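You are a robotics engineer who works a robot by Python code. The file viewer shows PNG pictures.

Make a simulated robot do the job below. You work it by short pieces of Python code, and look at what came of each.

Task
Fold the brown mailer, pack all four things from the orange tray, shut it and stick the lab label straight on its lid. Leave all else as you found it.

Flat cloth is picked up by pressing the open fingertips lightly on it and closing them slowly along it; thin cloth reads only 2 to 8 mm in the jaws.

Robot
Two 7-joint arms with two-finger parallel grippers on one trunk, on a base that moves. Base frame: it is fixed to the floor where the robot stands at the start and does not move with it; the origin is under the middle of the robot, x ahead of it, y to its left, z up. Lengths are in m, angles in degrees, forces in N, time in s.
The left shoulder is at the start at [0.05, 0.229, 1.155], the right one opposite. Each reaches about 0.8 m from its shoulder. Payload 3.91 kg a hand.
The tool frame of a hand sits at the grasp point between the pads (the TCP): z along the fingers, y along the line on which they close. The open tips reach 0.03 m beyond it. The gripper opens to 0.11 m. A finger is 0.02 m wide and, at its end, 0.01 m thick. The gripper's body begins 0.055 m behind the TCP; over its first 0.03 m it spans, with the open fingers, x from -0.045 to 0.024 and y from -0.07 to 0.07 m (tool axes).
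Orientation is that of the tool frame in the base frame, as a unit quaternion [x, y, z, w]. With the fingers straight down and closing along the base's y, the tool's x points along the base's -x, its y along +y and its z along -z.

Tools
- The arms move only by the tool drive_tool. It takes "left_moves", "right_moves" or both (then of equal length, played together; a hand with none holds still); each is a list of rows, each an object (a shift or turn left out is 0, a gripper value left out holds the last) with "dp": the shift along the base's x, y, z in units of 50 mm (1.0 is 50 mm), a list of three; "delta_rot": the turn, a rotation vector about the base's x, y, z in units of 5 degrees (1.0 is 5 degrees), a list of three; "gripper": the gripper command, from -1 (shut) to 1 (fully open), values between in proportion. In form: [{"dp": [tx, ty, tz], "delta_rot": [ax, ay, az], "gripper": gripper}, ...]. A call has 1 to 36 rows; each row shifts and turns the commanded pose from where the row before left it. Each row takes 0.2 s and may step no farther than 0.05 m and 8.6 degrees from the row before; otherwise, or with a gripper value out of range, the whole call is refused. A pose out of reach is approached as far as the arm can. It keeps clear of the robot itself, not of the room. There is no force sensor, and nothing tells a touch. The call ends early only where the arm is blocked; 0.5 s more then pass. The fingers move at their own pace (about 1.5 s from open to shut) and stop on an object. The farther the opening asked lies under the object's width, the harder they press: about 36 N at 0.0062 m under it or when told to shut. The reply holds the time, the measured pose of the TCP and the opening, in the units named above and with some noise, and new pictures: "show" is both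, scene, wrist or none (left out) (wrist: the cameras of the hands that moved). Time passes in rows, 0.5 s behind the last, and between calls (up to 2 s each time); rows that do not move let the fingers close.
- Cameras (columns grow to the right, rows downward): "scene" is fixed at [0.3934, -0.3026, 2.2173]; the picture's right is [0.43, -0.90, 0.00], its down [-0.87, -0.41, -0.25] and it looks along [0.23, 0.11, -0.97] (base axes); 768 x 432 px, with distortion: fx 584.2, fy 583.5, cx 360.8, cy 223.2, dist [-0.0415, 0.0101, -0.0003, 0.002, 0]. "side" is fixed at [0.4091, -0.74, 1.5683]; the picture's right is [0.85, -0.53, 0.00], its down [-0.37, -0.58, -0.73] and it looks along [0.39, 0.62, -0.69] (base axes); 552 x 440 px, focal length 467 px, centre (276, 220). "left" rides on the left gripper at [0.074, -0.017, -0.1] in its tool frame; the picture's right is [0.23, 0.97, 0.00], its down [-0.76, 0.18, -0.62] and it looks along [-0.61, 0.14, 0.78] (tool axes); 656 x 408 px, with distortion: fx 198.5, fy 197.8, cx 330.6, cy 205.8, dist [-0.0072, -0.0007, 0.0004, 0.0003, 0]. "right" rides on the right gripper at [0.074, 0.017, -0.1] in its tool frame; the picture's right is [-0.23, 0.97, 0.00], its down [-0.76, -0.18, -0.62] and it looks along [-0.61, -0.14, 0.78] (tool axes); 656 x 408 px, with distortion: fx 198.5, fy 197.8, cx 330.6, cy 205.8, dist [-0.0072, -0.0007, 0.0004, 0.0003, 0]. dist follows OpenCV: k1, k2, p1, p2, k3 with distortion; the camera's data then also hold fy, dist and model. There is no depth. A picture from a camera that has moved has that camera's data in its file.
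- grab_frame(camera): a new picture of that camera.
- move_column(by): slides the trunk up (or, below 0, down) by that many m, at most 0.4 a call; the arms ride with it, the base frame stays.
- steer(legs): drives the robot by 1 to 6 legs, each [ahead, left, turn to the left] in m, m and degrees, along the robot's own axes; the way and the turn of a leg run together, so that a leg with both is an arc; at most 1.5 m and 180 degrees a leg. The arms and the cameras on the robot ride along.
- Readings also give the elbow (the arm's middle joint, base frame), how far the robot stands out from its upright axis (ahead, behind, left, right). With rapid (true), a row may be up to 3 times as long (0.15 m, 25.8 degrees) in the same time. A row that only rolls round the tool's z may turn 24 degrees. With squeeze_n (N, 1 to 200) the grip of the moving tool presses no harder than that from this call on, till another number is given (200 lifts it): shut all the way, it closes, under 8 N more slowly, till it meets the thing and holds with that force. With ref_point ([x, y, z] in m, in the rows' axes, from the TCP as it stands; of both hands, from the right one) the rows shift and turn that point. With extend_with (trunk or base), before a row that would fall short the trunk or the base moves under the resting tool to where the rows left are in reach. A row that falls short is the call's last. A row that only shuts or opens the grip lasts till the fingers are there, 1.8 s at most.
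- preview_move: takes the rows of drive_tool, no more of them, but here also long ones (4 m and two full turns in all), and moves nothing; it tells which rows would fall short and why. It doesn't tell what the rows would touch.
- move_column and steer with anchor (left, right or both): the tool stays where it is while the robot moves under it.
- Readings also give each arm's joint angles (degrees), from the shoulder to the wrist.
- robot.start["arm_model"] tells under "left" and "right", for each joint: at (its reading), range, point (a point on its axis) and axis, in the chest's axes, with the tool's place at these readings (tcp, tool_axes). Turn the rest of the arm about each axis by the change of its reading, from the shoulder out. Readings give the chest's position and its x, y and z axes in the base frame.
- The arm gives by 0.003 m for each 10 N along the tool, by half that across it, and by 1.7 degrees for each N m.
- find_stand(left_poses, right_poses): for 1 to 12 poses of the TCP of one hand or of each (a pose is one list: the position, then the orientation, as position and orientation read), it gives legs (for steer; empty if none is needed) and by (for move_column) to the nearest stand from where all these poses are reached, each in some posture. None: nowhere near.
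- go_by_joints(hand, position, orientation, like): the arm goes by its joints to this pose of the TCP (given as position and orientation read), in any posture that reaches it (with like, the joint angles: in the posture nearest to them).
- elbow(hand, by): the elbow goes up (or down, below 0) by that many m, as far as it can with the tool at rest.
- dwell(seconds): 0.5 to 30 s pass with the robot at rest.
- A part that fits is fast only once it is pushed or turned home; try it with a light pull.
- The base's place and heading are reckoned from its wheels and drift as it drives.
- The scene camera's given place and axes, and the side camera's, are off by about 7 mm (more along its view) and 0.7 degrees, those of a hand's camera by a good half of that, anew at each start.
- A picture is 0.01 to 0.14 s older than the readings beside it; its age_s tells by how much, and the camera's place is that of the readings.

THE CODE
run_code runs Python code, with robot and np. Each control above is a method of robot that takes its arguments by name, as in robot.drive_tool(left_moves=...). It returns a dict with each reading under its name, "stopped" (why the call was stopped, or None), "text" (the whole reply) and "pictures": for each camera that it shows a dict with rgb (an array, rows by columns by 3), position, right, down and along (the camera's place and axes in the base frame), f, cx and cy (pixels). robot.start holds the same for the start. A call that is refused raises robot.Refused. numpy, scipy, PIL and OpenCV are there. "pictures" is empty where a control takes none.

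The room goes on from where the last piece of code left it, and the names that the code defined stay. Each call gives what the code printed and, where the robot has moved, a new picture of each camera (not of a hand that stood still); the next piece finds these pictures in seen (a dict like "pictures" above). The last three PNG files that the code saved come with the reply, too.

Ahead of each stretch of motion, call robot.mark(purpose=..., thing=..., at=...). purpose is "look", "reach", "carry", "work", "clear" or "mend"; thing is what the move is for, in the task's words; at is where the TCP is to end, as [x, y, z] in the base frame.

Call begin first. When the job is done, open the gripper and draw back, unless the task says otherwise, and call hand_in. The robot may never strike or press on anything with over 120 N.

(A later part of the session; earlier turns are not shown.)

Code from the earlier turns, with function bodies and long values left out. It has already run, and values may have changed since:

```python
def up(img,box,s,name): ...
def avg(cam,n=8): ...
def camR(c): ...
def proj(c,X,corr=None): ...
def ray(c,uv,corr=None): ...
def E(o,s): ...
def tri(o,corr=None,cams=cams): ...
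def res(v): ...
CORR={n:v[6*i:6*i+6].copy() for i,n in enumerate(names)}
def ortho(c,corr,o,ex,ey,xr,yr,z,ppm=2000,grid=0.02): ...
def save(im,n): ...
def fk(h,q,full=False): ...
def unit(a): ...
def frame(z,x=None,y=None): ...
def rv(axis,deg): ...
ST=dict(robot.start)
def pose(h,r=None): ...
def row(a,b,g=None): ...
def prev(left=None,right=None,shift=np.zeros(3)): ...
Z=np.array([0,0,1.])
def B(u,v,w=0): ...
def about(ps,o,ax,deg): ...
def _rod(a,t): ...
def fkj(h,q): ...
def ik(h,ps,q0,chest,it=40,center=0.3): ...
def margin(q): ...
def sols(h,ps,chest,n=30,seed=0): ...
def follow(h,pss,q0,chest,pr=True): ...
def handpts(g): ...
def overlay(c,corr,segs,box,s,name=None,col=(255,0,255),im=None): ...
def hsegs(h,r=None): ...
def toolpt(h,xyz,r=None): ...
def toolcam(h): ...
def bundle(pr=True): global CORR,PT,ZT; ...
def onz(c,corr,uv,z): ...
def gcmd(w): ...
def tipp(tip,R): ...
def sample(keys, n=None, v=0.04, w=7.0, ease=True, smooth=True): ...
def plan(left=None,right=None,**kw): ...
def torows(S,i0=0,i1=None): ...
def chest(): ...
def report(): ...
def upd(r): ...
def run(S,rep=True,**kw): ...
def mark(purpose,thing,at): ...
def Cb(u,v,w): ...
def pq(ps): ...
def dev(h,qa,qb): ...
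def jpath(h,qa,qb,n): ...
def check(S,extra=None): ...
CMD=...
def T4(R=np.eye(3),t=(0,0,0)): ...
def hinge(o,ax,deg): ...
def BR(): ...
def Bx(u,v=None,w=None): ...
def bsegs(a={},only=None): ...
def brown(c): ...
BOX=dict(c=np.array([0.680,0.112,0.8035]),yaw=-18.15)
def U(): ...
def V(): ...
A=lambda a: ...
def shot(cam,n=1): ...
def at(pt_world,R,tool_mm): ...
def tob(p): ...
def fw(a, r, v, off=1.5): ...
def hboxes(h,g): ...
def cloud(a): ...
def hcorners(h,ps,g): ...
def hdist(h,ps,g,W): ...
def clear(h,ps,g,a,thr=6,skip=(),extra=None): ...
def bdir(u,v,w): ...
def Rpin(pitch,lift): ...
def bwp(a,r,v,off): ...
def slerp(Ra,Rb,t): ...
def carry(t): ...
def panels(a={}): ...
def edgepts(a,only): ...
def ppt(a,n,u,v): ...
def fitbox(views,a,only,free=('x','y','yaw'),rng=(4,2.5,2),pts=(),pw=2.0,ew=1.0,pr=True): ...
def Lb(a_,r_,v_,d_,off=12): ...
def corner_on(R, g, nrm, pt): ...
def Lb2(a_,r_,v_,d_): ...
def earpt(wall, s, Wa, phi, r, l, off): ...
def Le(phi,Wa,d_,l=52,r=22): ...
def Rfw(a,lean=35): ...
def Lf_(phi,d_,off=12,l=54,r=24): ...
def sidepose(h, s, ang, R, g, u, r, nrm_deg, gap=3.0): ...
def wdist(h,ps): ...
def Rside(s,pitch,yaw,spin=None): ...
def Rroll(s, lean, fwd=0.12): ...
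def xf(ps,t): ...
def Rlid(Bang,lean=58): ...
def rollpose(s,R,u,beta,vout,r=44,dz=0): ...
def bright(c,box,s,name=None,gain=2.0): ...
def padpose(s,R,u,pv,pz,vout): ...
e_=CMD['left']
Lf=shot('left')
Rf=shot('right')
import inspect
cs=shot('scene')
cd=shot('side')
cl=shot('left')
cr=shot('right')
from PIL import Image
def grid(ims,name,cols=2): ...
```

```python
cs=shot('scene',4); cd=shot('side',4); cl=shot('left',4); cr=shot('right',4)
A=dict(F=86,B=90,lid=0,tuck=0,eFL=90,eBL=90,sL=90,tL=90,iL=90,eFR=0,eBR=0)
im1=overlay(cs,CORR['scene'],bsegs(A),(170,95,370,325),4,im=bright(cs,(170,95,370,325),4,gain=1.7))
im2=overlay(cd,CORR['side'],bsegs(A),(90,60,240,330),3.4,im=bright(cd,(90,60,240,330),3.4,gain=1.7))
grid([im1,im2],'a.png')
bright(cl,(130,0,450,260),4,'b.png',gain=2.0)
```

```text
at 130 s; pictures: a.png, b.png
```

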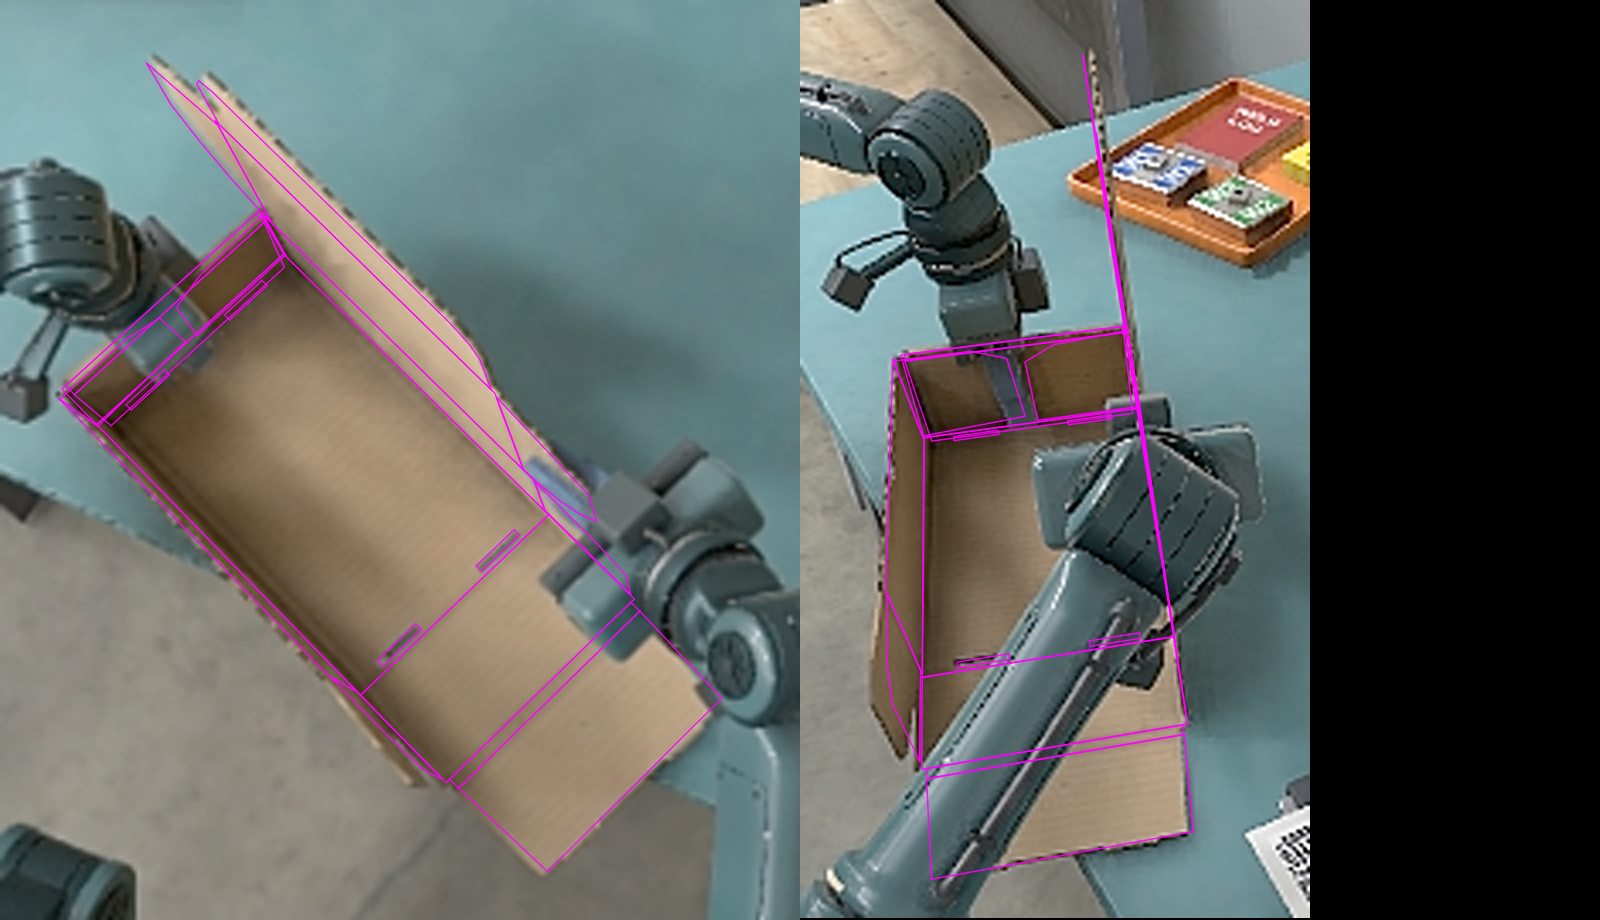

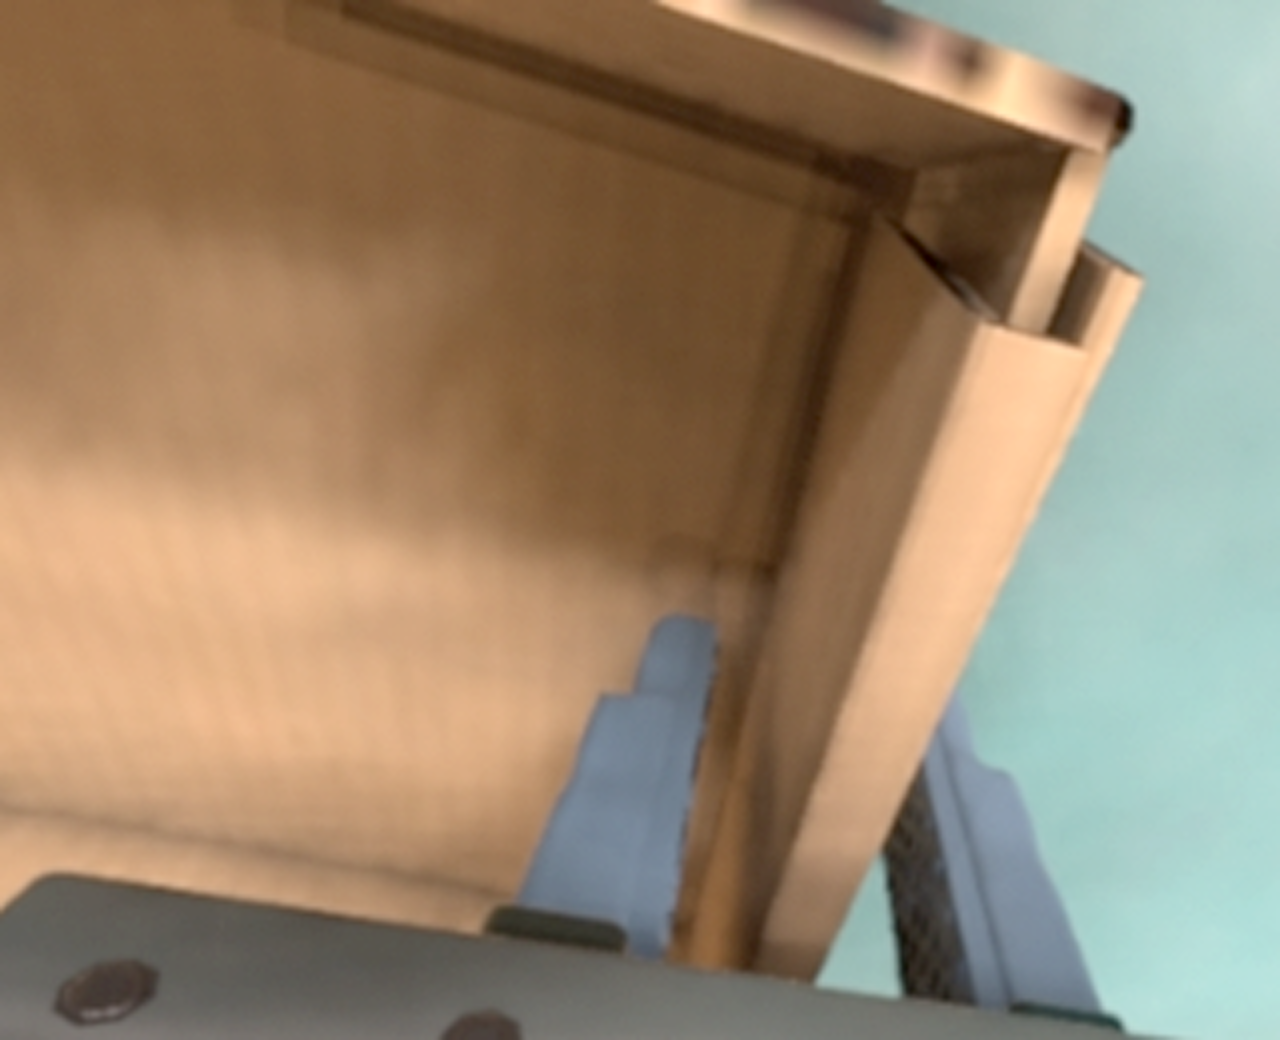

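```python
print(tob(pose('left')[0]),tob(pose('right')[0]))
print(np.round(BR().T@pose('right')[1],2))
es=E((170,95),4); ed=E((90,60),3.4)
pts=[('scene',cs,('base',42.5,-118),es(496,549)),('scene',cs,('base',-42.5,-118),es(399,645)),('scene',cs,('iR',-75,-284),es(545,873)),
     ('side',cd,('iR',75,-284),ed(1192-800,830)),('side',cd,('base',-42.5,-118),ed(981-800,661))]
B0=dict(c=BOX['c'].copy(),yaw=BOX['yaw'])
a=fitbox([],A,None,pts=pts,rng=(2,))
print(BOX)
im=overlay(cl,CORR['left'],bsegs(A),(130,0,450,260),3,im=bright(cl,(130,0,450,260),3,gain=2.0))
im2=overlay(cr,CORR['right'],bsegs(A),(250,0,570,260),3,im=bright(cr,(250,0,570,260),3,gain=2.0))
grid([im,im2],'a.png')
```

```text
[ -8.82418054 123.40661991  45.8       ] [  79.86577402 -165.74516023  183.5       ]
[[-0.01 -1.   -0.  ]
 [-0.53  0.    0.85]
 [-0.85  0.01 -0.53]]
box [0.6198 0.1095 0.803 ] -19.74 {'F': 86.0, 'B': 90.0, 'lid': 0.0, 'tuck': 0.0, 'eFL': 90.0, 'eBL': 90.0, 'sL': 90.0, 'tL': 90.0, 'iL': 90.0, 'eFR': 0.0, 'eBR': 0.0} n [] rms 0.44
 pt res [0.4 0.4 0.4 0.2 0.3]
{'c': array([0.61976613, 0.10954975, 0.803     ]), 'yaw': np.float64(-19.73539481406499)}
at 130 s; pictures: a.png
```

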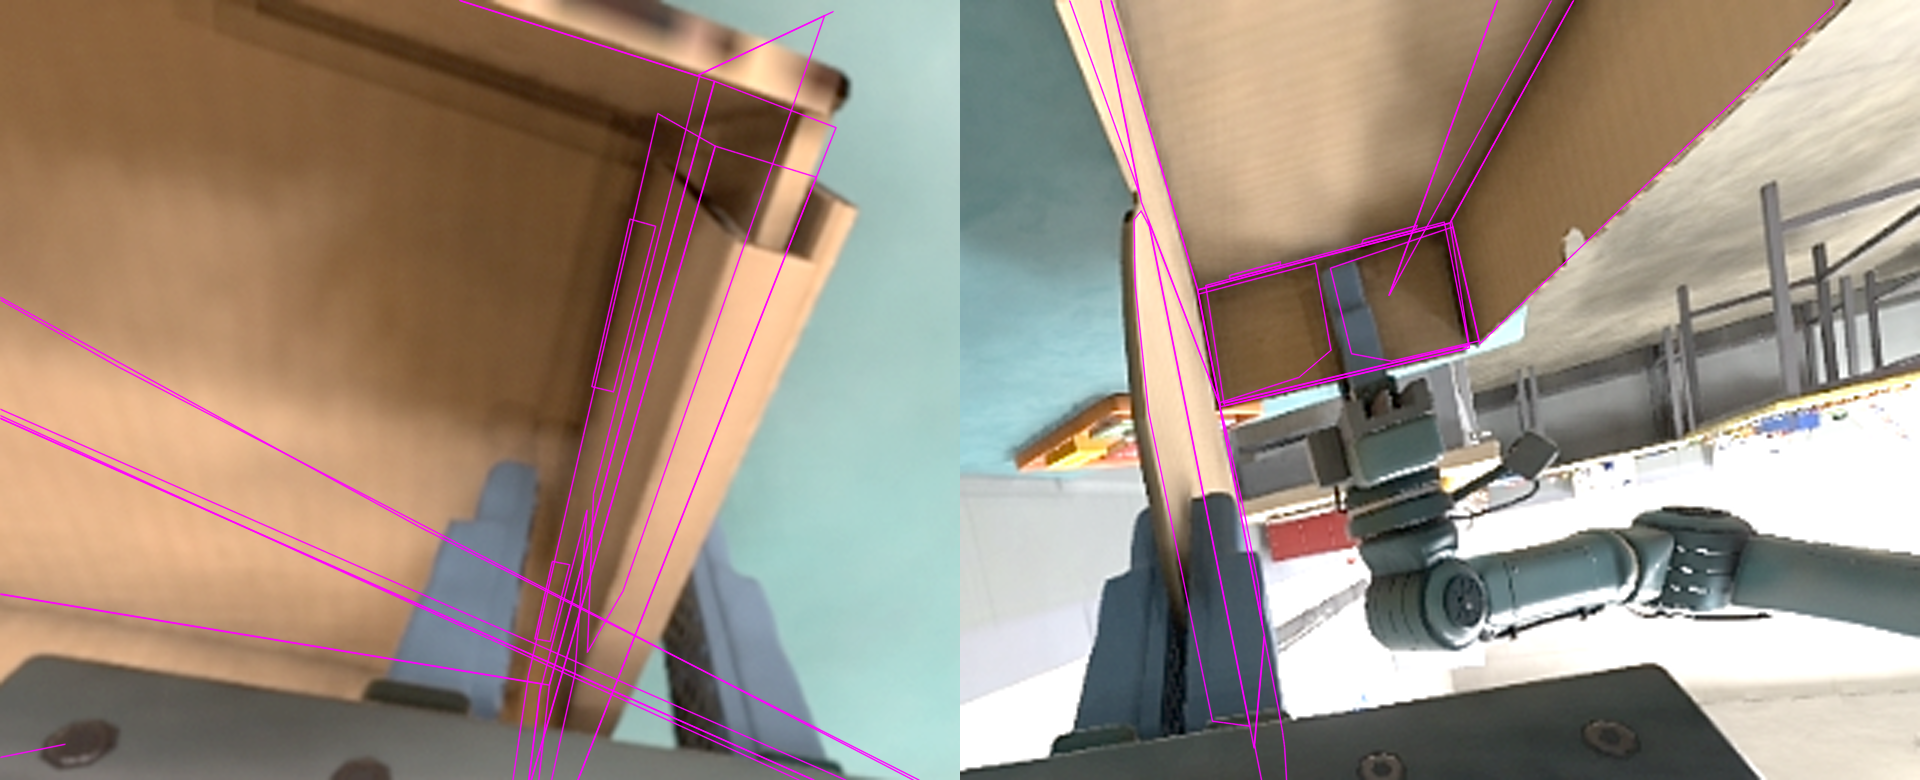

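```python
el=E((130,0),4)
print('cam',tob(np.array(cl['position'])),CORR['left'])
for nm,uv,z in [('band a',(345,5),0),('band b',(880,180),0),('band in',(290,45),0),('band in2',(840,220),0),('foot a',(868,215),0),('foot b',(775,570),0),('slot end',(720,565),0),('Ftop',(1120,150),76),('Ftop2',(670,5),76),('strip in',(990,322),78),('strip out',(1085,345),78),('side top',(1142,275),77),('strip in2',(760,965),78),('strip out2',(820,980),78)]:
    print(nm,tob(onz(cl,CORR['left'],el(*uv),0.803+z/1000)).round(1))
im=bright(cs,(175,125,265,215),10,gain=2.2); save(im,'a.png')
im=bright(cd,(105,140,205,210),10,gain=2.4); save(im,'b.png')
```

```text
cam [-90.07244835 106.06489921 140.3       ] [ 0.00018871  0.00063529  0.01181994 -0.00126393  0.00388891 -0.00120152]
band a [-73.6  51.3   0. ]
band b [-72.2 117.3   0. ]
band in [-68.5  44.2   0. ]
band in2 [-66.9 113.4   0. ]
foot a [-68.3 116.8   0. ]
foot b [-15.8 115.2   0. ]
slot end [-14.4 105.5   0. ]
Ftop [-81.8 124.2  76. ]
Ftop2 [-81.8  99.8  76. ]
strip in [-72.9 120.   78. ]
strip out [-73.1 126.   78. ]
side top [-77.  127.8  77. ]
strip in2 [ -6.5 119.2  78. ]
strip out2 [ -5.3 126.6  78. ]
at 130 s; pictures: a.png, b.png
```

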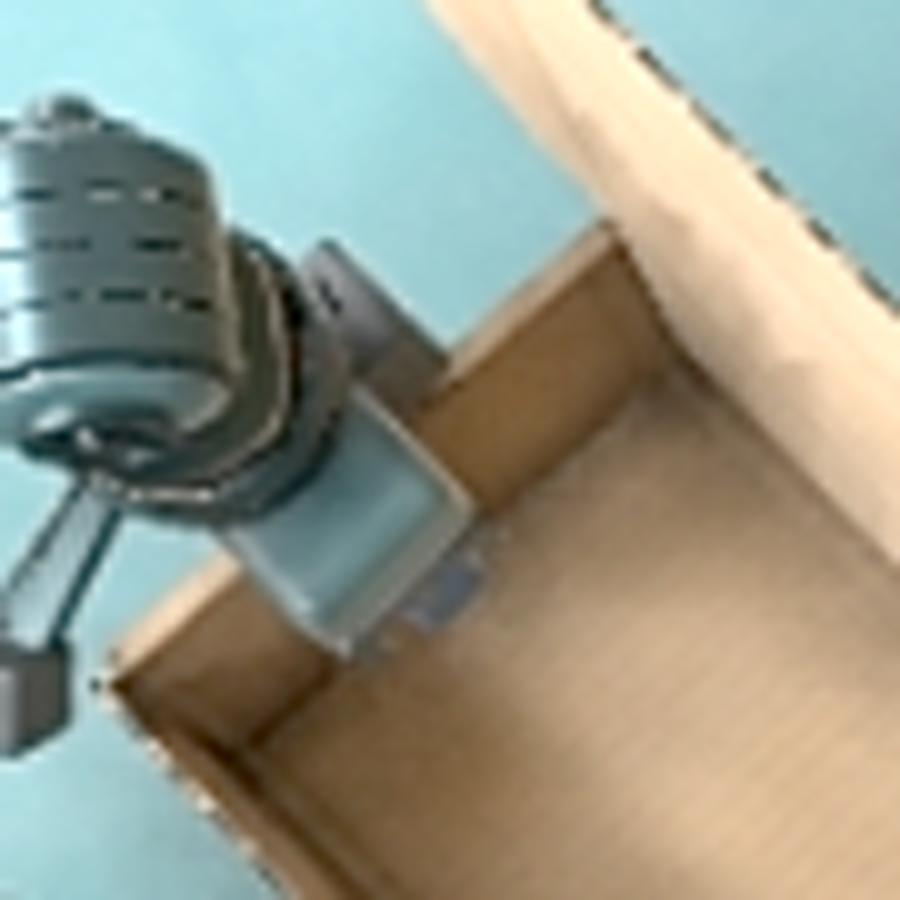

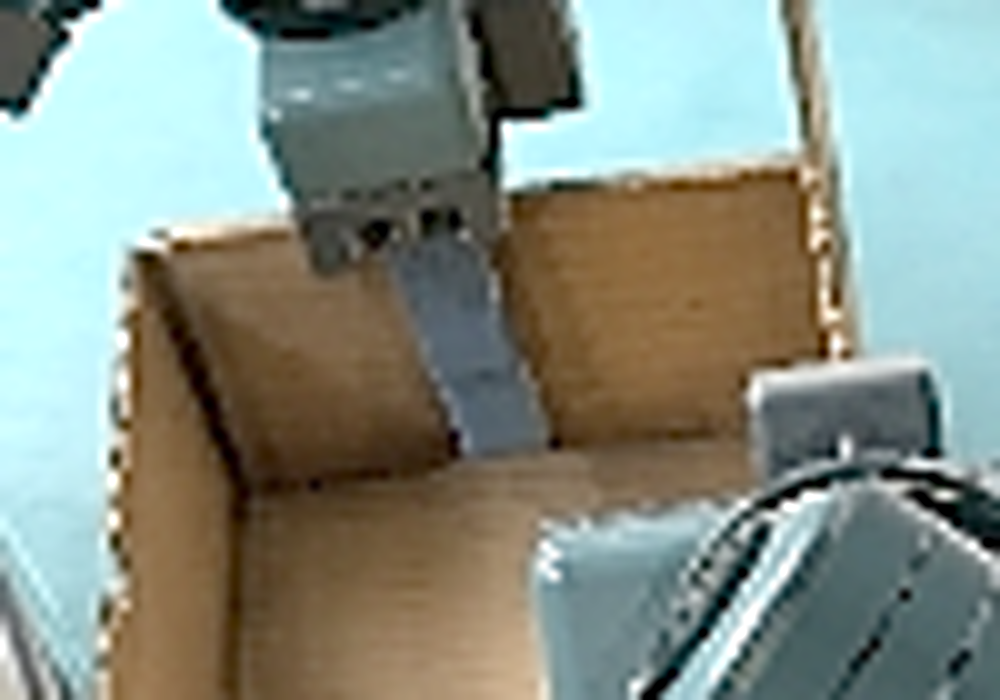

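```python
def tipsegs(h):
    p,R=pose(h); g=ST[h+'_grip_width']*500; S=[]
    for k in(-1,1):
        P=[np.array([x,k*y,30])/1000 for x,y in((-10,g),(10,g),(10,g+10),(-10,g+10))]
        S+=[(P[i],P[(i+1)%4]) for i in range(4)]+[(q,q-[0,0,0.03]) for q in P]
    return [(p+R@a,p+R@b) for a,b in S]
ims=[]
for h,c in(('left',cl),('right',cr)):
    box=(240,130,420,260)
    im=overlay(c,CORR[h],tipsegs(h),box,5,im=bright(c,box,5,gain=2.0)); im=overlay(c,None,tipsegs(h),box,5,im=im,col=(255,255,0)); ims.append(im)
grid(ims,'a.png'); print(CORR)
```

```text
{'scene': array([-0.00088872,  0.00239416, -0.01377782, -0.00990809,  0.00465113,  0.00766581]), 'side': array([-0.0030891 , -0.00276144,  0.00564217, -0.00195158,  0.00596859,  0.00517763]), 'left': array([ 0.00018871,  0.00063529,  0.01181994, -0.00126393,  0.00388891, -0.00120152]), 'right': array([ 0.00166532, -0.00047258,  0.00194986,  0.00397443,  0.00546608,  0.00131417])}
at 130 s; pictures: a.png
```

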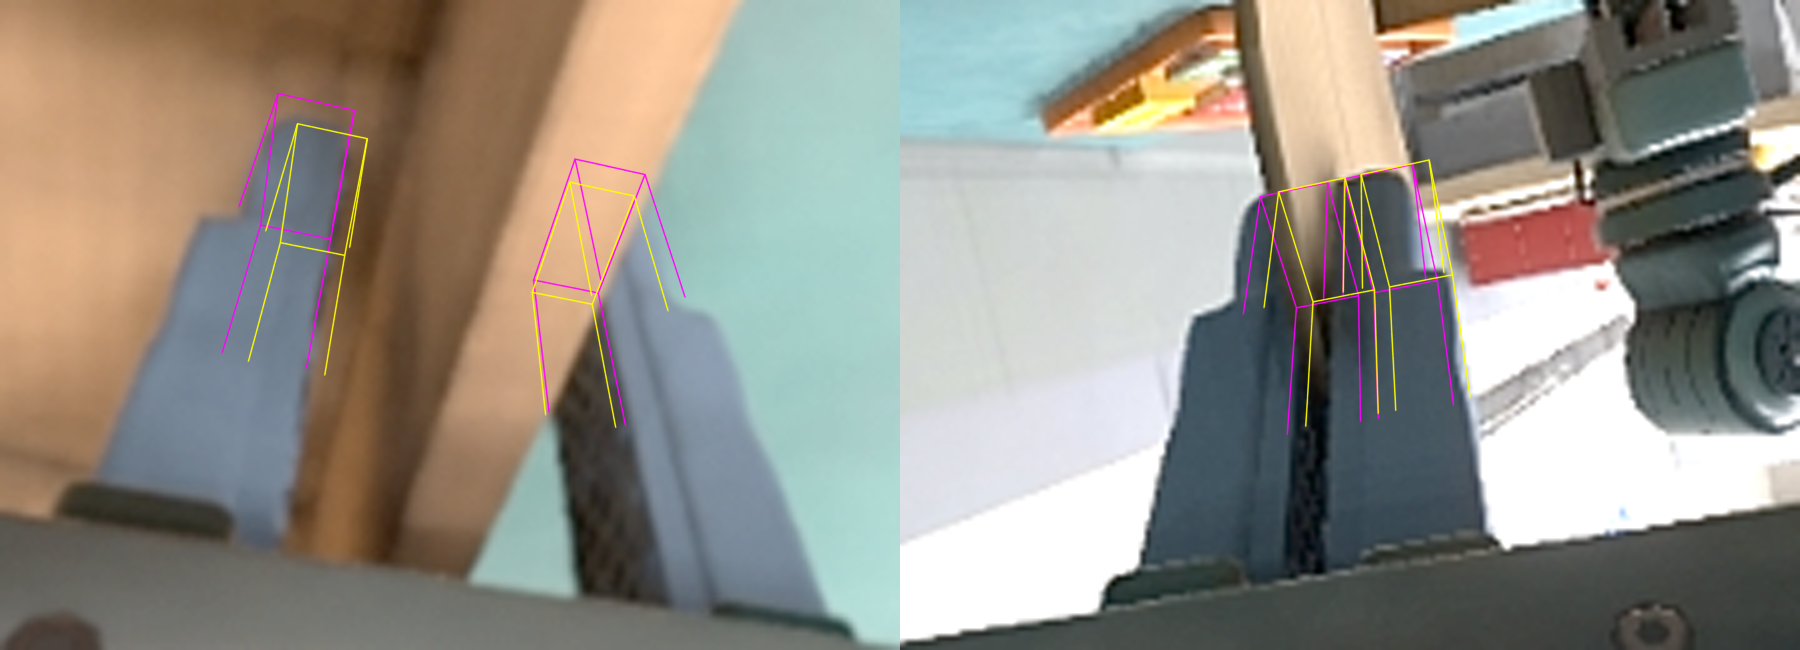

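```python
RL=Rroll(1,0,0.1)
def Lp(u,v,z,g): return tipp(Bx(u,v,z),RL)+(gcmd(g/1000),)
t0=tob(CMD['left'][0]+0.03*CMD['left'][1][:,2]); print(t0)
K=[Lp(-5,112,50,56),Lp(-3,97,82,86),Lp(-1,84,90,90),Lp(0,72.5,85,90),Lp(0,72,70.5,90)+(2.5,)]
S=plan(left=K,v=0.03)
for s in S['left']: print(tob(s[0]+0.03*s[1][:,2]).round(1),round((s[2]+1)*55),clear('left',s[:2],(s[2]+1)*0.055,A,thr=4))
```

```text
[ -4.81437126 123.76640543  16.        ]
[ -5.  121.5  23.2] 35 []
[ -5.2 116.6  37.9] 46 []
[ -4.8 109.9  55.7] 61 []
[ -4.  103.7  71.6] 77 []
[-2.  91.  87.2] 89 []
[ 0.  72.3 82.3] 90 []
[ 0.  72.  74.3] 90 ['tip/sL -3', 'tip/tL -3', 'tip/iL 1']
[-0.  72.  70.5] 90 ['tip/sL -3', 'tip/tL -3', 'tip/iL 1']
at 130 s; pictures: none, as the robot has not moved
```

```python
K=[Lp(-5,112,50,56),Lp(-3,99,82,86),Lp(-1,85,92,90),Lp(0,72.5,86,90),Lp(0,72,70.5,90)+(2.5,)]
S=plan(left=K,v=0.022)
S['left']+= [S['left'][-1]]
mark('work','mailer: press the left wall top down',S['left'][-1][0])
run(S); print(ST['text'])
print(tob(pose('left')[0]+0.03*pose('left')[1][:,2]))
```

```text
left [0.6406 0.1779 0.912 ] err mm [-0.7 -0.4  8.6] deg [ 1.2 -0.7 -0. ] w 0.0904 [75.5, 24.6, -79.9, 89.3, 71.6, -90.3, 43.5]
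right [ 0.6397 -0.0746  0.9847] err mm [-2.2  0.1 -0.7] deg [ 0.1 -0.3  0. ] w 0.0024 [31.3, 36.2, -14.5, 101.0, 87.0, -77.7, -41.9]
t 132.9 chest [0.1339, 0.1006, 1.1539] stopped None
time_s: 132.9
left_position: [0.6406, 0.1779, 0.912]
left_orientation: [0.172, 0.984, 0.003, 0.053]
left_grip_width: 0.0904
left_joint angles: [75.5, 24.6, -79.9, 89.3, 71.6, -90.3, 43.5]
left_elbow: [0.4707, 0.439, 1.0841]
right_position: [0.6397, -0.0746, 0.9847]
right_orientation: [-0.501, 0.716, 0.281, 0.397]
right_grip_width: 0.0024
right_joint angles: [31.3, 36.2, -14.5, 101.0, 87.0, -77.7, -41.9]
right_elbow: [0.3321, -0.3101, 0.9486]
left joints allow a turn about the tool's z of: [210.0, -150.0]
trunk travel left (down, up): [-0.375, 0.128]
robot x, y, heading: [0.1363, 0.1016, -0.3]
stands out: [0.546, 0.295, 0.405, 0.478]
chest position: [0.1339, 0.1006, 1.1539]
chest axes: [[1.0, -0.0043, 0.0012], [0.0043, 1.0, 0.0], [-0.0012, 0.0, 1.0]]
[-0.37284673 72.08911051 79.16896882]
at 133 s; pictures: scene, left, side
```

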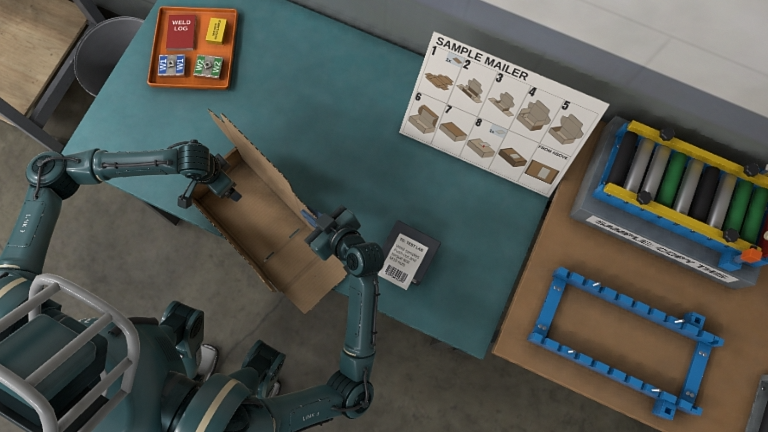

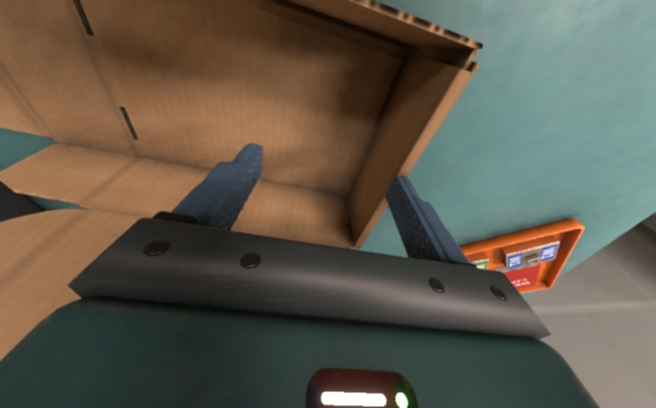

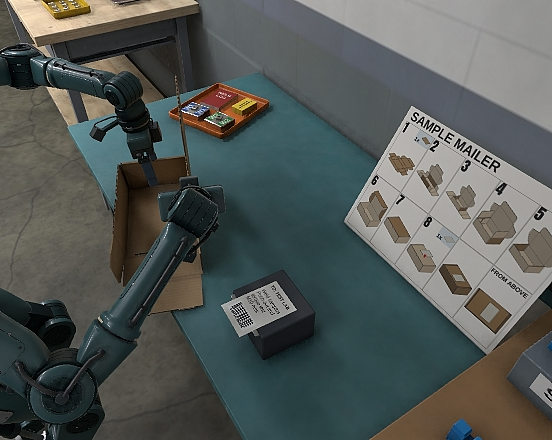

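```python
cl=shot('left',4); cd=shot('side',4)
im=bright(cl,(310,20,490,260),4,gain=2.6)
im2=bright(cd,(105,140,205,210),9,gain=2.4)
grid([im,im2],'a.png')
```

```text
at 133 s; pictures: a.png
```

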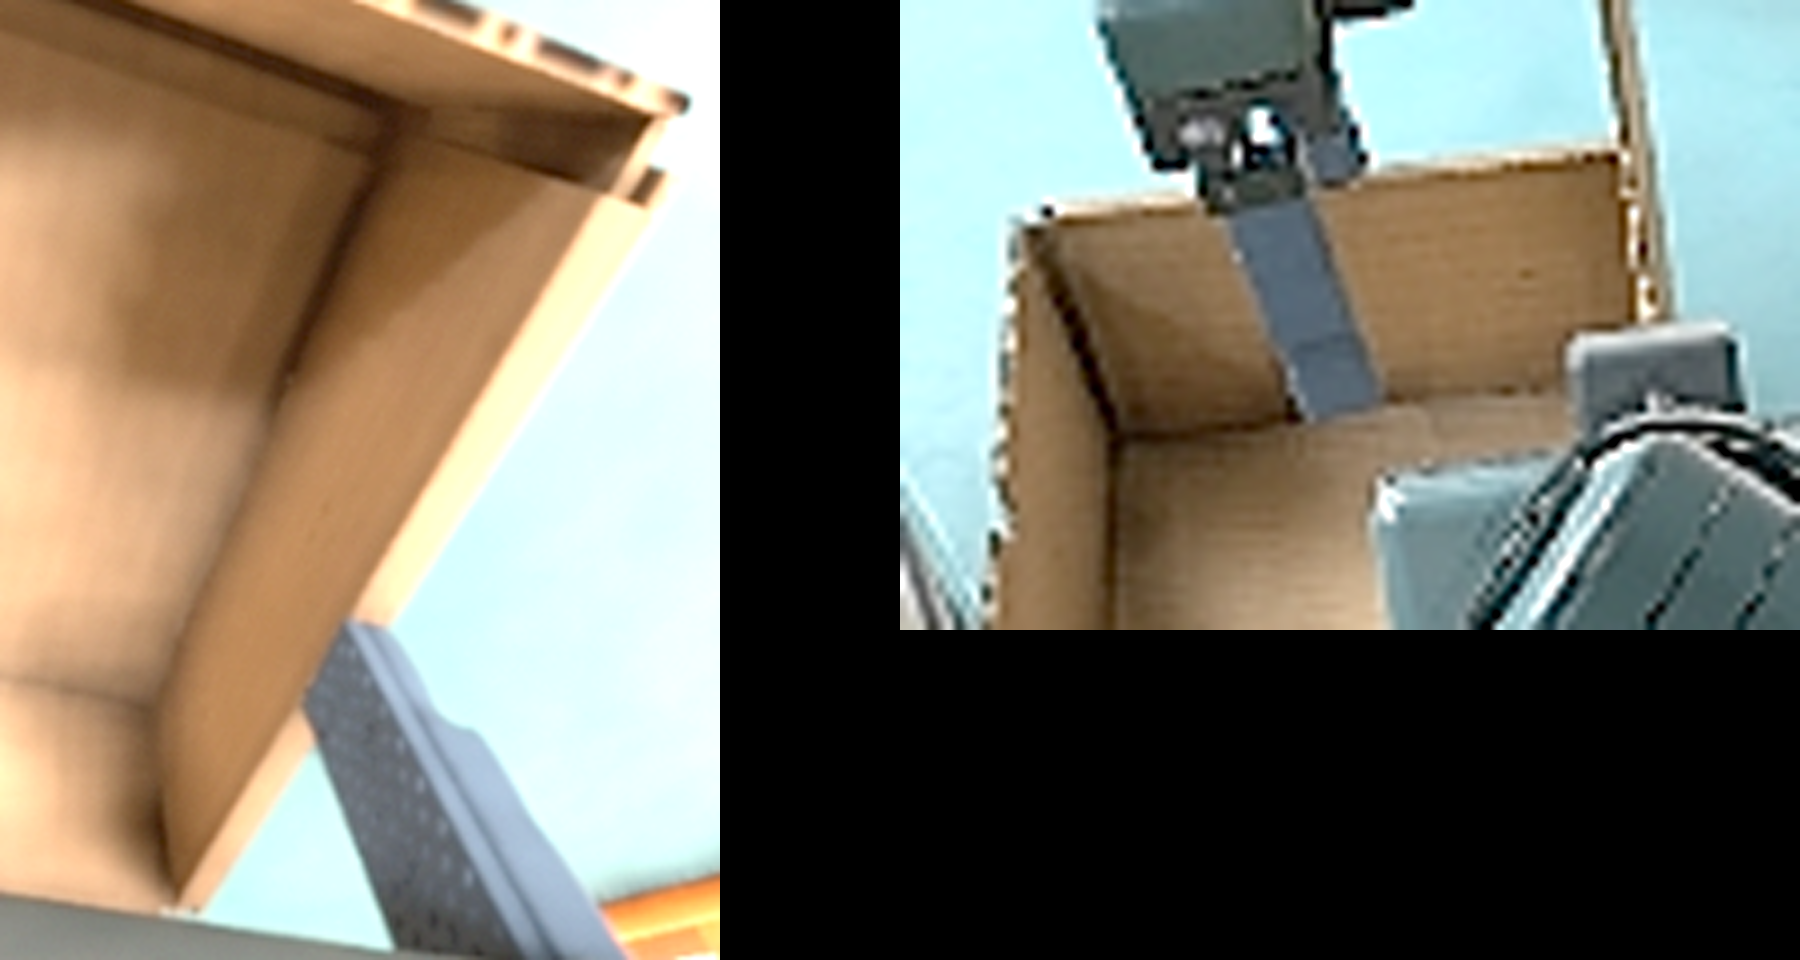

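```python
LH=Lp(0,45,-6,90)
def earkey(wall,Wa,phi,lean,fwd,r=24,l=53,off=13): return tipp(earpt(wall,-1,Wa,phi,r,l,off),Rroll(-1,lean,fwd))+(-1,)
def earang(ps,wall,a,lo):
    k='e'+wall+'R'
    for ph in np.arange(lo+30,lo-30,-0.5):
        aa=dict(a); aa[k]=ph; d=hdist('right',ps,0,Bx(cloud(aa)[k]))
        if min(d.values())<1.5: return ph,min(d,key=d.get)
def hh(psL,gL,psR,gR):
    W=[]
    for b in hboxes('left',gL):
        W.append(np.stack(np.meshgrid(*[np.linspace(*b[i],7) for i in(1,2,3)]),-1).reshape(-1,3))
    W=np.concatenate(W)/1000@psL[1].T+psL[0]; d=hdist('right',psR,gR,W); k=min(d,key=d.get); return k,round(d[k])
PR=np.array([(x,y,0.877) for x in np.linspace(0.595,0.735,15) for y in np.linspace(-0.35,-0.235,13)])
EB=[(0,40,0.02),(20,40,0.04),(45,37,0.08),(70,32,0.13),(95,28,0.2),(120,26,0.27),(140,25,0.3),(154,25,0.32)]
for ph,le,fw_ in EB:
    k=earkey('B',90,ph,le,fw_); aa=dict(A,eBR=ph)
    print(ph,tob(k[0]+0.03*k[1][:,2]).round(0),earang(k,'B',A,ph),clear('right',k[:2],0,aa,thr=12,skip=('eBR',),extra={'printer':PR}),hh(LH,0.09,k,0),'%.2f'%wdist('right',k))
EF=[(0,30,-0.02),(20,30,0.0),(45,30,0.03),(70,28,0.05),(95,27,0.05),(120,26,0.03),(140,26,0.0),(154,26,0.0)]
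for ph,le,fw_ in EF:
    k=earkey('F',86,ph,le,fw_); aa=dict(A,eFR=ph,eBR=90)
    print(ph,tob(k[0]+0.03*k[1][:,2]).round(0),earang(k,'F',A,ph),clear('right',k[:2],0,aa,thr=12,skip=('eFR',),extra={'printer':PR}),hh(LH,0.09,k,0),'%.2f'%wdist('right',k))
print(clear('left',LH[:2],0.09,A,thr=15))
q,w_=follow('right',[earkey('B',90,*e)[:2] for e in EB]+[earkey('F',86,*e)[:2] for e in EF],ST['right_joint angles'],chest())
```

```text
0 [  94. -174.   22.] (np.float64(1.0), 'finger') [] ('tip', 169) 0.45
20 [  75. -175.   22.] (np.float64(19.5), 'tip') [] ('tip', 163) 0.43
45 [  53. -168.   22.] (np.float64(46.0), 'tip') ['body/fR 12'] ('tip', 148) 0.40
70 [  36. -151.   22.] (np.float64(69.0), 'tip') [] ('tip', 128) 0.38
95 [  27. -129.   22.] (np.float64(91.5), 'tip') [] ('body', 104) 0.37
120 [  29. -106.   22.] (np.float64(119.0), 'tip') [] ('body', 76) 0.37
140 [ 37. -89.  22.] (np.float64(139.5), 'tip') [] ('body', 57) 0.39
154 [ 46. -79.  22.] (np.float64(152.5), 'tip') [] ('body', 47) 0.40
0 [ -96. -174.   22.] (np.float64(4.0), 'finger') [] ('body', 158) 0.29
20 [ -77. -175.   23.] (np.float64(21.5), 'finger') [] ('body', 157) 0.30
45 [ -54. -168.   24.] (np.float64(46.0), 'tip') [] ('tip', 147) 0.32
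70 [ -37. -151.   26.] (np.float64(69.0), 'tip') [] ('tip', 128) 0.33
95 [ -29. -129.   26.] (np.float64(92.5), 'tip') [] ('body', 105) 0.35
120 [ -30. -106.   26.] (np.float64(121.0), 'tip') [] ('body', 80) 0.36
140 [-39. -89.  26.] (np.float64(141.0), 'tip') [] ('body', 63) 0.37
154 [-48. -79.  25.] (np.float64(154.5), 'tip') [] ('body', 53) 0.37
['tip/base -4', 'finger/base 13', 'finger/tL 11', 'body/tL 14', 'finger/iL 11', 'body/iL 14', 'table -4']
   [ 28.  38. -26.  92.  75. -75.  41.] err 0.000 m 40 [ 0.32 -0.31  0.94]
   [ 27.  43. -30.  98.  76. -69.  45.] err 0.000 m 46 [ 0.3  -0.33  0.95]
   [ 28.  47. -36. 105.  71. -66.  55.] err 0.000 m 39 [ 0.3  -0.35  0.97]
   [ 32.  47. -44. 110.  62. -67.  66.] err 0.000 m 34 [ 0.32 -0.34  0.97]
   [ 38.  44. -52. 113.  53. -70.  77.] err 0.000 m 31 [ 0.34 -0.33  0.98]
   [ 42.  40. -58. 112.  46. -72.  83.] err 0.000 m 32 [ 0.36 -0.31  0.98]
   [ 46.  37. -62. 109.  44. -72.  85.] err 0.000 m 35 [ 0.38 -0.3   0.98]
   [ 48.  36. -64. 107.  43. -71.  86.] err 0.000 m 37 [ 0.38 -0.29  0.98]
   [ 34.  60. -59. 131.  63. -62.  82.] err 0.000 m 13 [ 0.29 -0.39  1.02]
   [ 36.  60. -59. 129.  65. -61.  80.] err 0.000 m 15 [ 0.29 -0.39  1.02]
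   [ 38.  58. -59. 125.  64. -62.  79.] err 0.000 m 19 [ 0.3  -0.38  1.02]
   [ 42.  53. -61. 122.  63. -66.  81.] err 0.000 m 22 [ 0.33 -0.37  1.01]
   [ 46.  49. -64. 118.  63. -68.  82.] err 0.000 m 26 [ 0.35 -0.35  1.01]
   [ 50.  44. -67. 115.  63. -69.  84.] err 0.000 m 29 [ 0.37 -0.33  1.01]
   [ 52.  41. -69. 113.  64. -69.  85.] err 0.000 m 31 [ 0.38 -0.32  1.01]
   [ 53.  40. -71. 114.  63. -69.  88.] err 0.000 m 30 [ 0.39 -0.31  1.01]
at 133 s; pictures: none, as the robot has not moved
```

```python
p0,R0=CMD['right']; R1=Rroll(-1,40,0.02)
KR=[(p0,R0,gcmd(0.02),2.5),(p0-0.05*R0[:,2],R0,gcmd(0.02)),tipp(Bx(108,-215,140),slerp(R0,R1,0.45))+(-1,),tipp(Bx(110,-188,55),slerp(R0,R1,0.95))+(-1,),earkey('B',90,-6,40,0.02)]
KL=[Lp(0,71,86,90),Lp(0,52,80,90),Lp(0,45,40,90),Lp(0,45,6,90),LH+(2,)]
SR=plan(right=KR,v=0.035,w=7.5); SL=plan(left=KL,v=0.025)
n=len(SR['right']); print(n,len(SL['left']))
S={'right':SR['right'],'left':SL['left']+[SL['left'][-1]]*(n-len(SL['left']))}
for a_,b_ in zip(S['left'],S['right']): print(tob(a_[0]+0.03*a_[1][:,2]).round(0),clear('left',a_[:2],0.09,A,thr=3),tob(b_[0]+0.03*b_[1][:,2]).round(0),round((b_[2]+1)*55),clear('right',b_[:2],(b_[2]+1)*0.055,A,thr=5,extra={'printer':PR}))
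q,w_=follow('right',[s[:2] for s in S['right']],ST['right_joint angles'],chest(),pr=False); print(q.round(),w_)
q,w_=follow('left',[s[:2] for s in S['left']],ST['left_joint angles'],chest(),pr=False); print(q.round(),w_)
```

```text
22 8
[ 0. 72. 81.] [] [  83. -141.  166.] 3 ['tip/fR -0', 'finger/fR -1']
[-0. 64. 85.] [] [  83. -141.  166.] 9 ['tip/fR 3', 'finger/fR 3']
[ 0. 49. 73.] [] [  83. -141.  166.] 16 []
[ 0. 45. 50.] [] [  83. -141.  166.] 20 []
[ 0. 45. 26.] [] [  83. -149.  172.] 20 []
[ 0. 45.  6.] ['table 8'] [  83. -180.  192.] 20 []
[ 0. 45. -3.] ['tip/base -4', 'table -1'] [  86. -190.  192.] 19 []
[ 0. 45. -6.] ['tip/base -4', 'table -4'] [  90. -198.  186.] 16 []
[ 0. 45. -6.] ['tip/base -4', 'table -4'] [  95. -204.  178.] 12 []
[ 0. 45. -6.] ['tip/base -4', 'table -4'] [  99. -209.  168.] 7 []
[ 0. 45. -6.] ['tip/base -4', 'table -4'] [ 103. -213.  157.] 3 []
[ 0. 45. -6.] ['tip/base -4', 'table -4'] [ 107. -215.  147.] 1 []
[ 0. 45. -6.] ['tip/base -4', 'table -4'] [ 109. -215.  137.] 0 []
[ 0. 45. -6.] ['tip/base -4', 'table -4'] [ 110. -214.  127.] 0 []
[ 0. 45. -6.] ['tip/base -4', 'table -4'] [ 112. -211.  117.] 0 []
[ 0. 45. -6.] ['tip/base -4', 'table -4'] [ 113. -208.  107.] 0 []
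[ 0. 45. -6.] ['tip/base -4', 'table -4'] [ 113. -204.   96.] 0 []
[ 0. 45. -6.] ['tip/base -4', 'table -4'] [ 113. -199.   83.] 0 []
[ 0. 45. -6.] ['tip/base -4', 'table -4'] [ 112. -193.   69.] 0 []
[ 0. 45. -6.] ['tip/base -4', 'table -4'] [ 109. -187.   52.] 0 []
[ 0. 45. -6.] ['tip/base -4', 'table -4'] [ 103. -177.   32.] 0 []
[ 0. 45. -6.] ['tip/base -4', 'table -4'] [  99. -172.   22.] 0 []
[ 39.  48. -46.  91.  86. -62.  43.] (np.float64(42.01834371908495), np.float64(5.020942346607406e-16))
[ 72.  20. -89.  83.  70. -78.  45.] (np.float64(30.64080729071334), np.float64(2.9415379766840086e-16))
at 133 s; pictures: none, as the robot has not moved
```

```python
SL=plan(left=KL,v=0.025,n=11)
S={'right':SR['right'],'left':SL['left']+[SL['left'][-1]]*(n-len(SL['left']))}
mark('reach','mailer: back right ear (left hand holds the floor)',S['right'][-1][0])
run(S)
def look(A,name='a.png',hand='right',bs=(170,95,390,335),bd=(90,60,260,340)):
    global cs,cd,cl,cr
    cs=shot('scene',3); cd=shot('side',3); cl=shot('left',3); cr=shot('right',3)
    im1=overlay(cs,CORR['scene'],bsegs(A),bs,3.4,im=bright(cs,bs,3.4,gain=1.7))
    im2=overlay(cd,CORR['side'],bsegs(A),bd,2.9,im=bright(cd,bd,2.9,gain=1.7))
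    G=np.zeros((max(im1.shape[0],im2.shape[0]),im1.shape[1]+im2.shape[1],3),np.uint8); G[:im1.shape[0],:im1.shape[1]]=im1; G[:im2.shape[0],im1.shape[1]:]=im2
    save(G,name)
look(A)
```

```text
left [0.63   0.1527 0.8338] err mm [-2.2 -0.2  6.9] deg [ 0.  -0.1 -0.1] w 0.0903 [67.7, 20.7, -82.7, 84.9, 65.4, -83.2, 44.1]
right [ 0.6464 -0.1059  0.8484] err mm [-1.7 -1.7 -0.1] deg [-0.2 -0.3  0.2] w 0.0 [27.5, 35.2, -22.0, 91.0, 71.8, -77.8, 39.3]
t 138.3 chest [0.134, 0.1006, 1.1539] stopped None
at 138 s; pictures: scene, right, left, side, a.png
```

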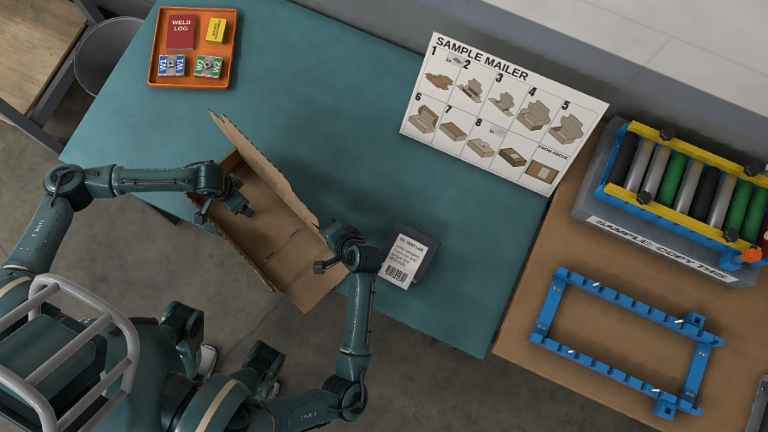

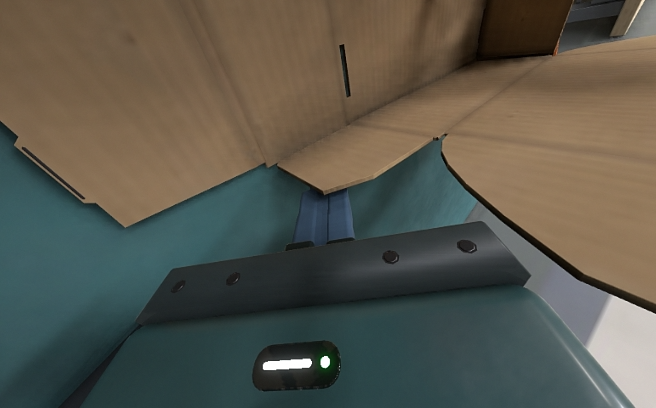

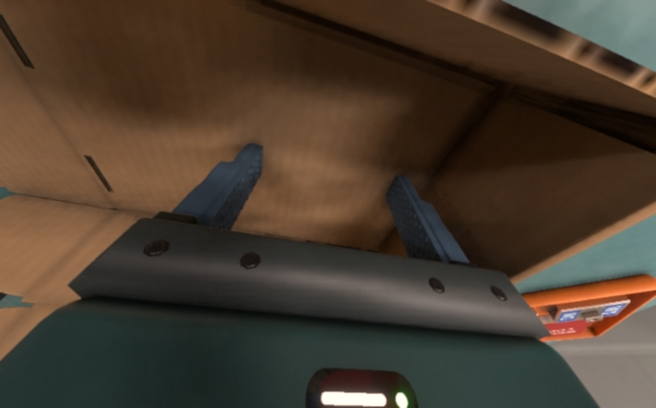

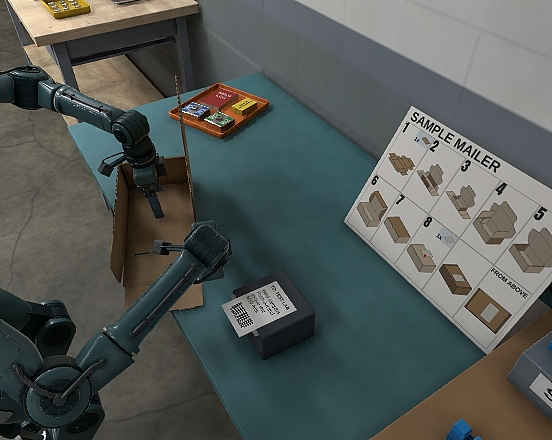

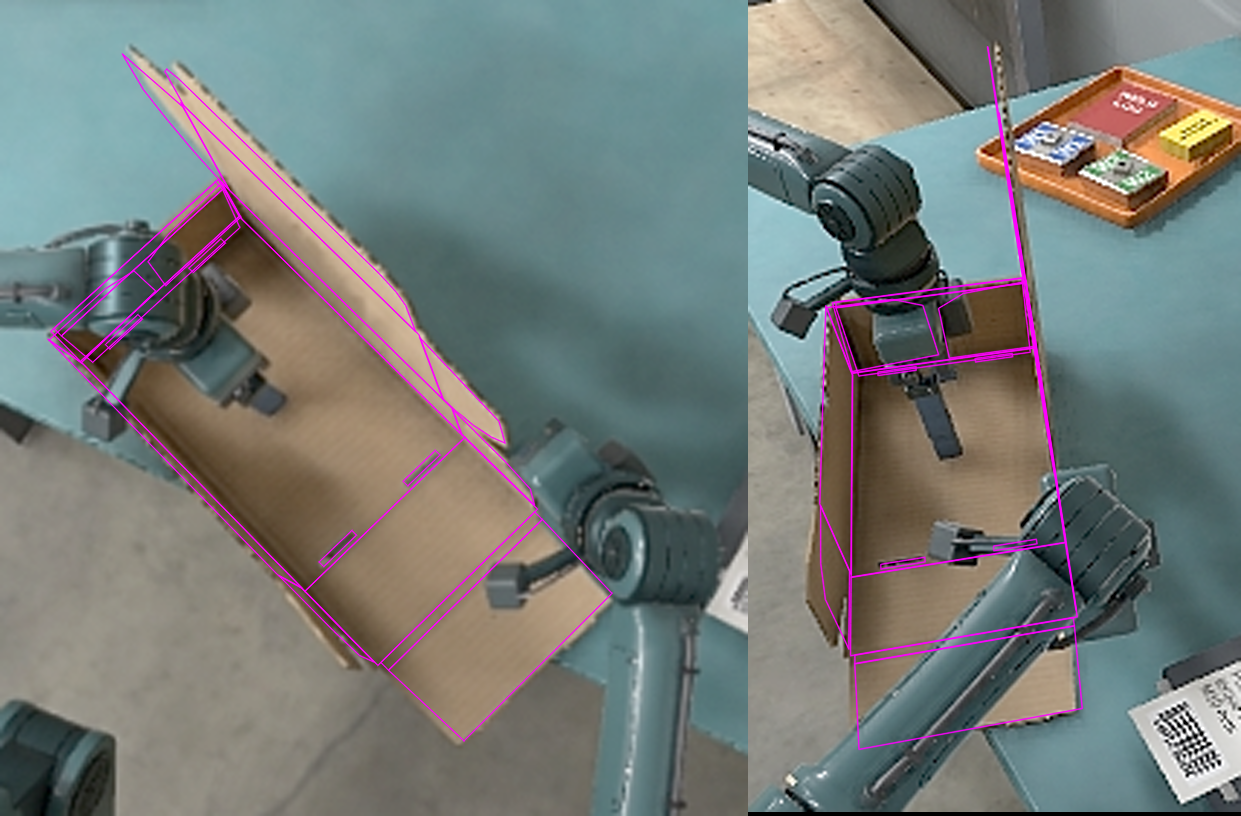

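```python
K=[earkey('B',90,*e)+((1.6,) if e[0]<=20 else ()) for e in EB[1:]]
S=plan(right=K,v=0.015,w=6)
S['right']+=[S['right'][-1]]*9
mark('work','mailer: fold the back right ear in',S['right'][-1][0])
print(len(S['right'])); run(S)
cr1=shot('right',2)
K=[earkey('B',90,*e) for e in [(140,25,0.3),(120,26,0.27),(95,28,0.2),(76,30,0.14)]]
S=plan(right=K,v=0.014,w=6); print(len(S['right'])); run(S)
A['eBR']=88; A['eFR']=-9
look(A)
im=overlay(cr1,CORR['right'],bsegs(dict(A,eBR=152),['eBR','B','base']),(150,0,550,260),2,im=bright(cr1,(150,0,550,260),2,gain=1.8))
im2=overlay(cr,CORR['right'],bsegs(A,['eBR','B','base']),(150,0,550,260),2,im=bright(cr,(150,0,550,260),2,gain=1.8))
grid([im,im2],'b.png')
```

```text
23
left [0.63   0.1527 0.8338] err mm [-2.2 -0.2  6.9] deg [ 0.  -0.1 -0.1] w 0.0903 [67.7, 20.7, -82.7, 84.9, 65.4, -83.1, 44.1]
right [0.6219 0.0092 0.8517] err mm [-1.9 -2.1  0.3] deg [-0.   0.1  0.3] w 0.0 [30.0, 23.6, -39.6, 107.5, 32.8, -83.8, 69.7]
t 143.0 chest [0.134, 0.1007, 1.1539] stopped None
8
left [0.63   0.1527 0.8338] err mm [-2.2 -0.2  6.9] deg [ 0.  -0.1 -0.1] w 0.0903 [67.7, 20.7, -82.7, 84.9, 65.4, -83.1, 44.1]
right [ 0.5911 -0.0523  0.8514] err mm [-1.1 -0.4  0.2] deg [-0.2 -0.1 -0.1] w 0.0 [23.0, 34.4, -29.0, 111.4, 52.0, -81.4, 60.9]
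t 144.9 chest [0.134, 0.1006, 1.1539] stopped None
at 145 s; pictures: scene, right, side, a.png, b.png
```

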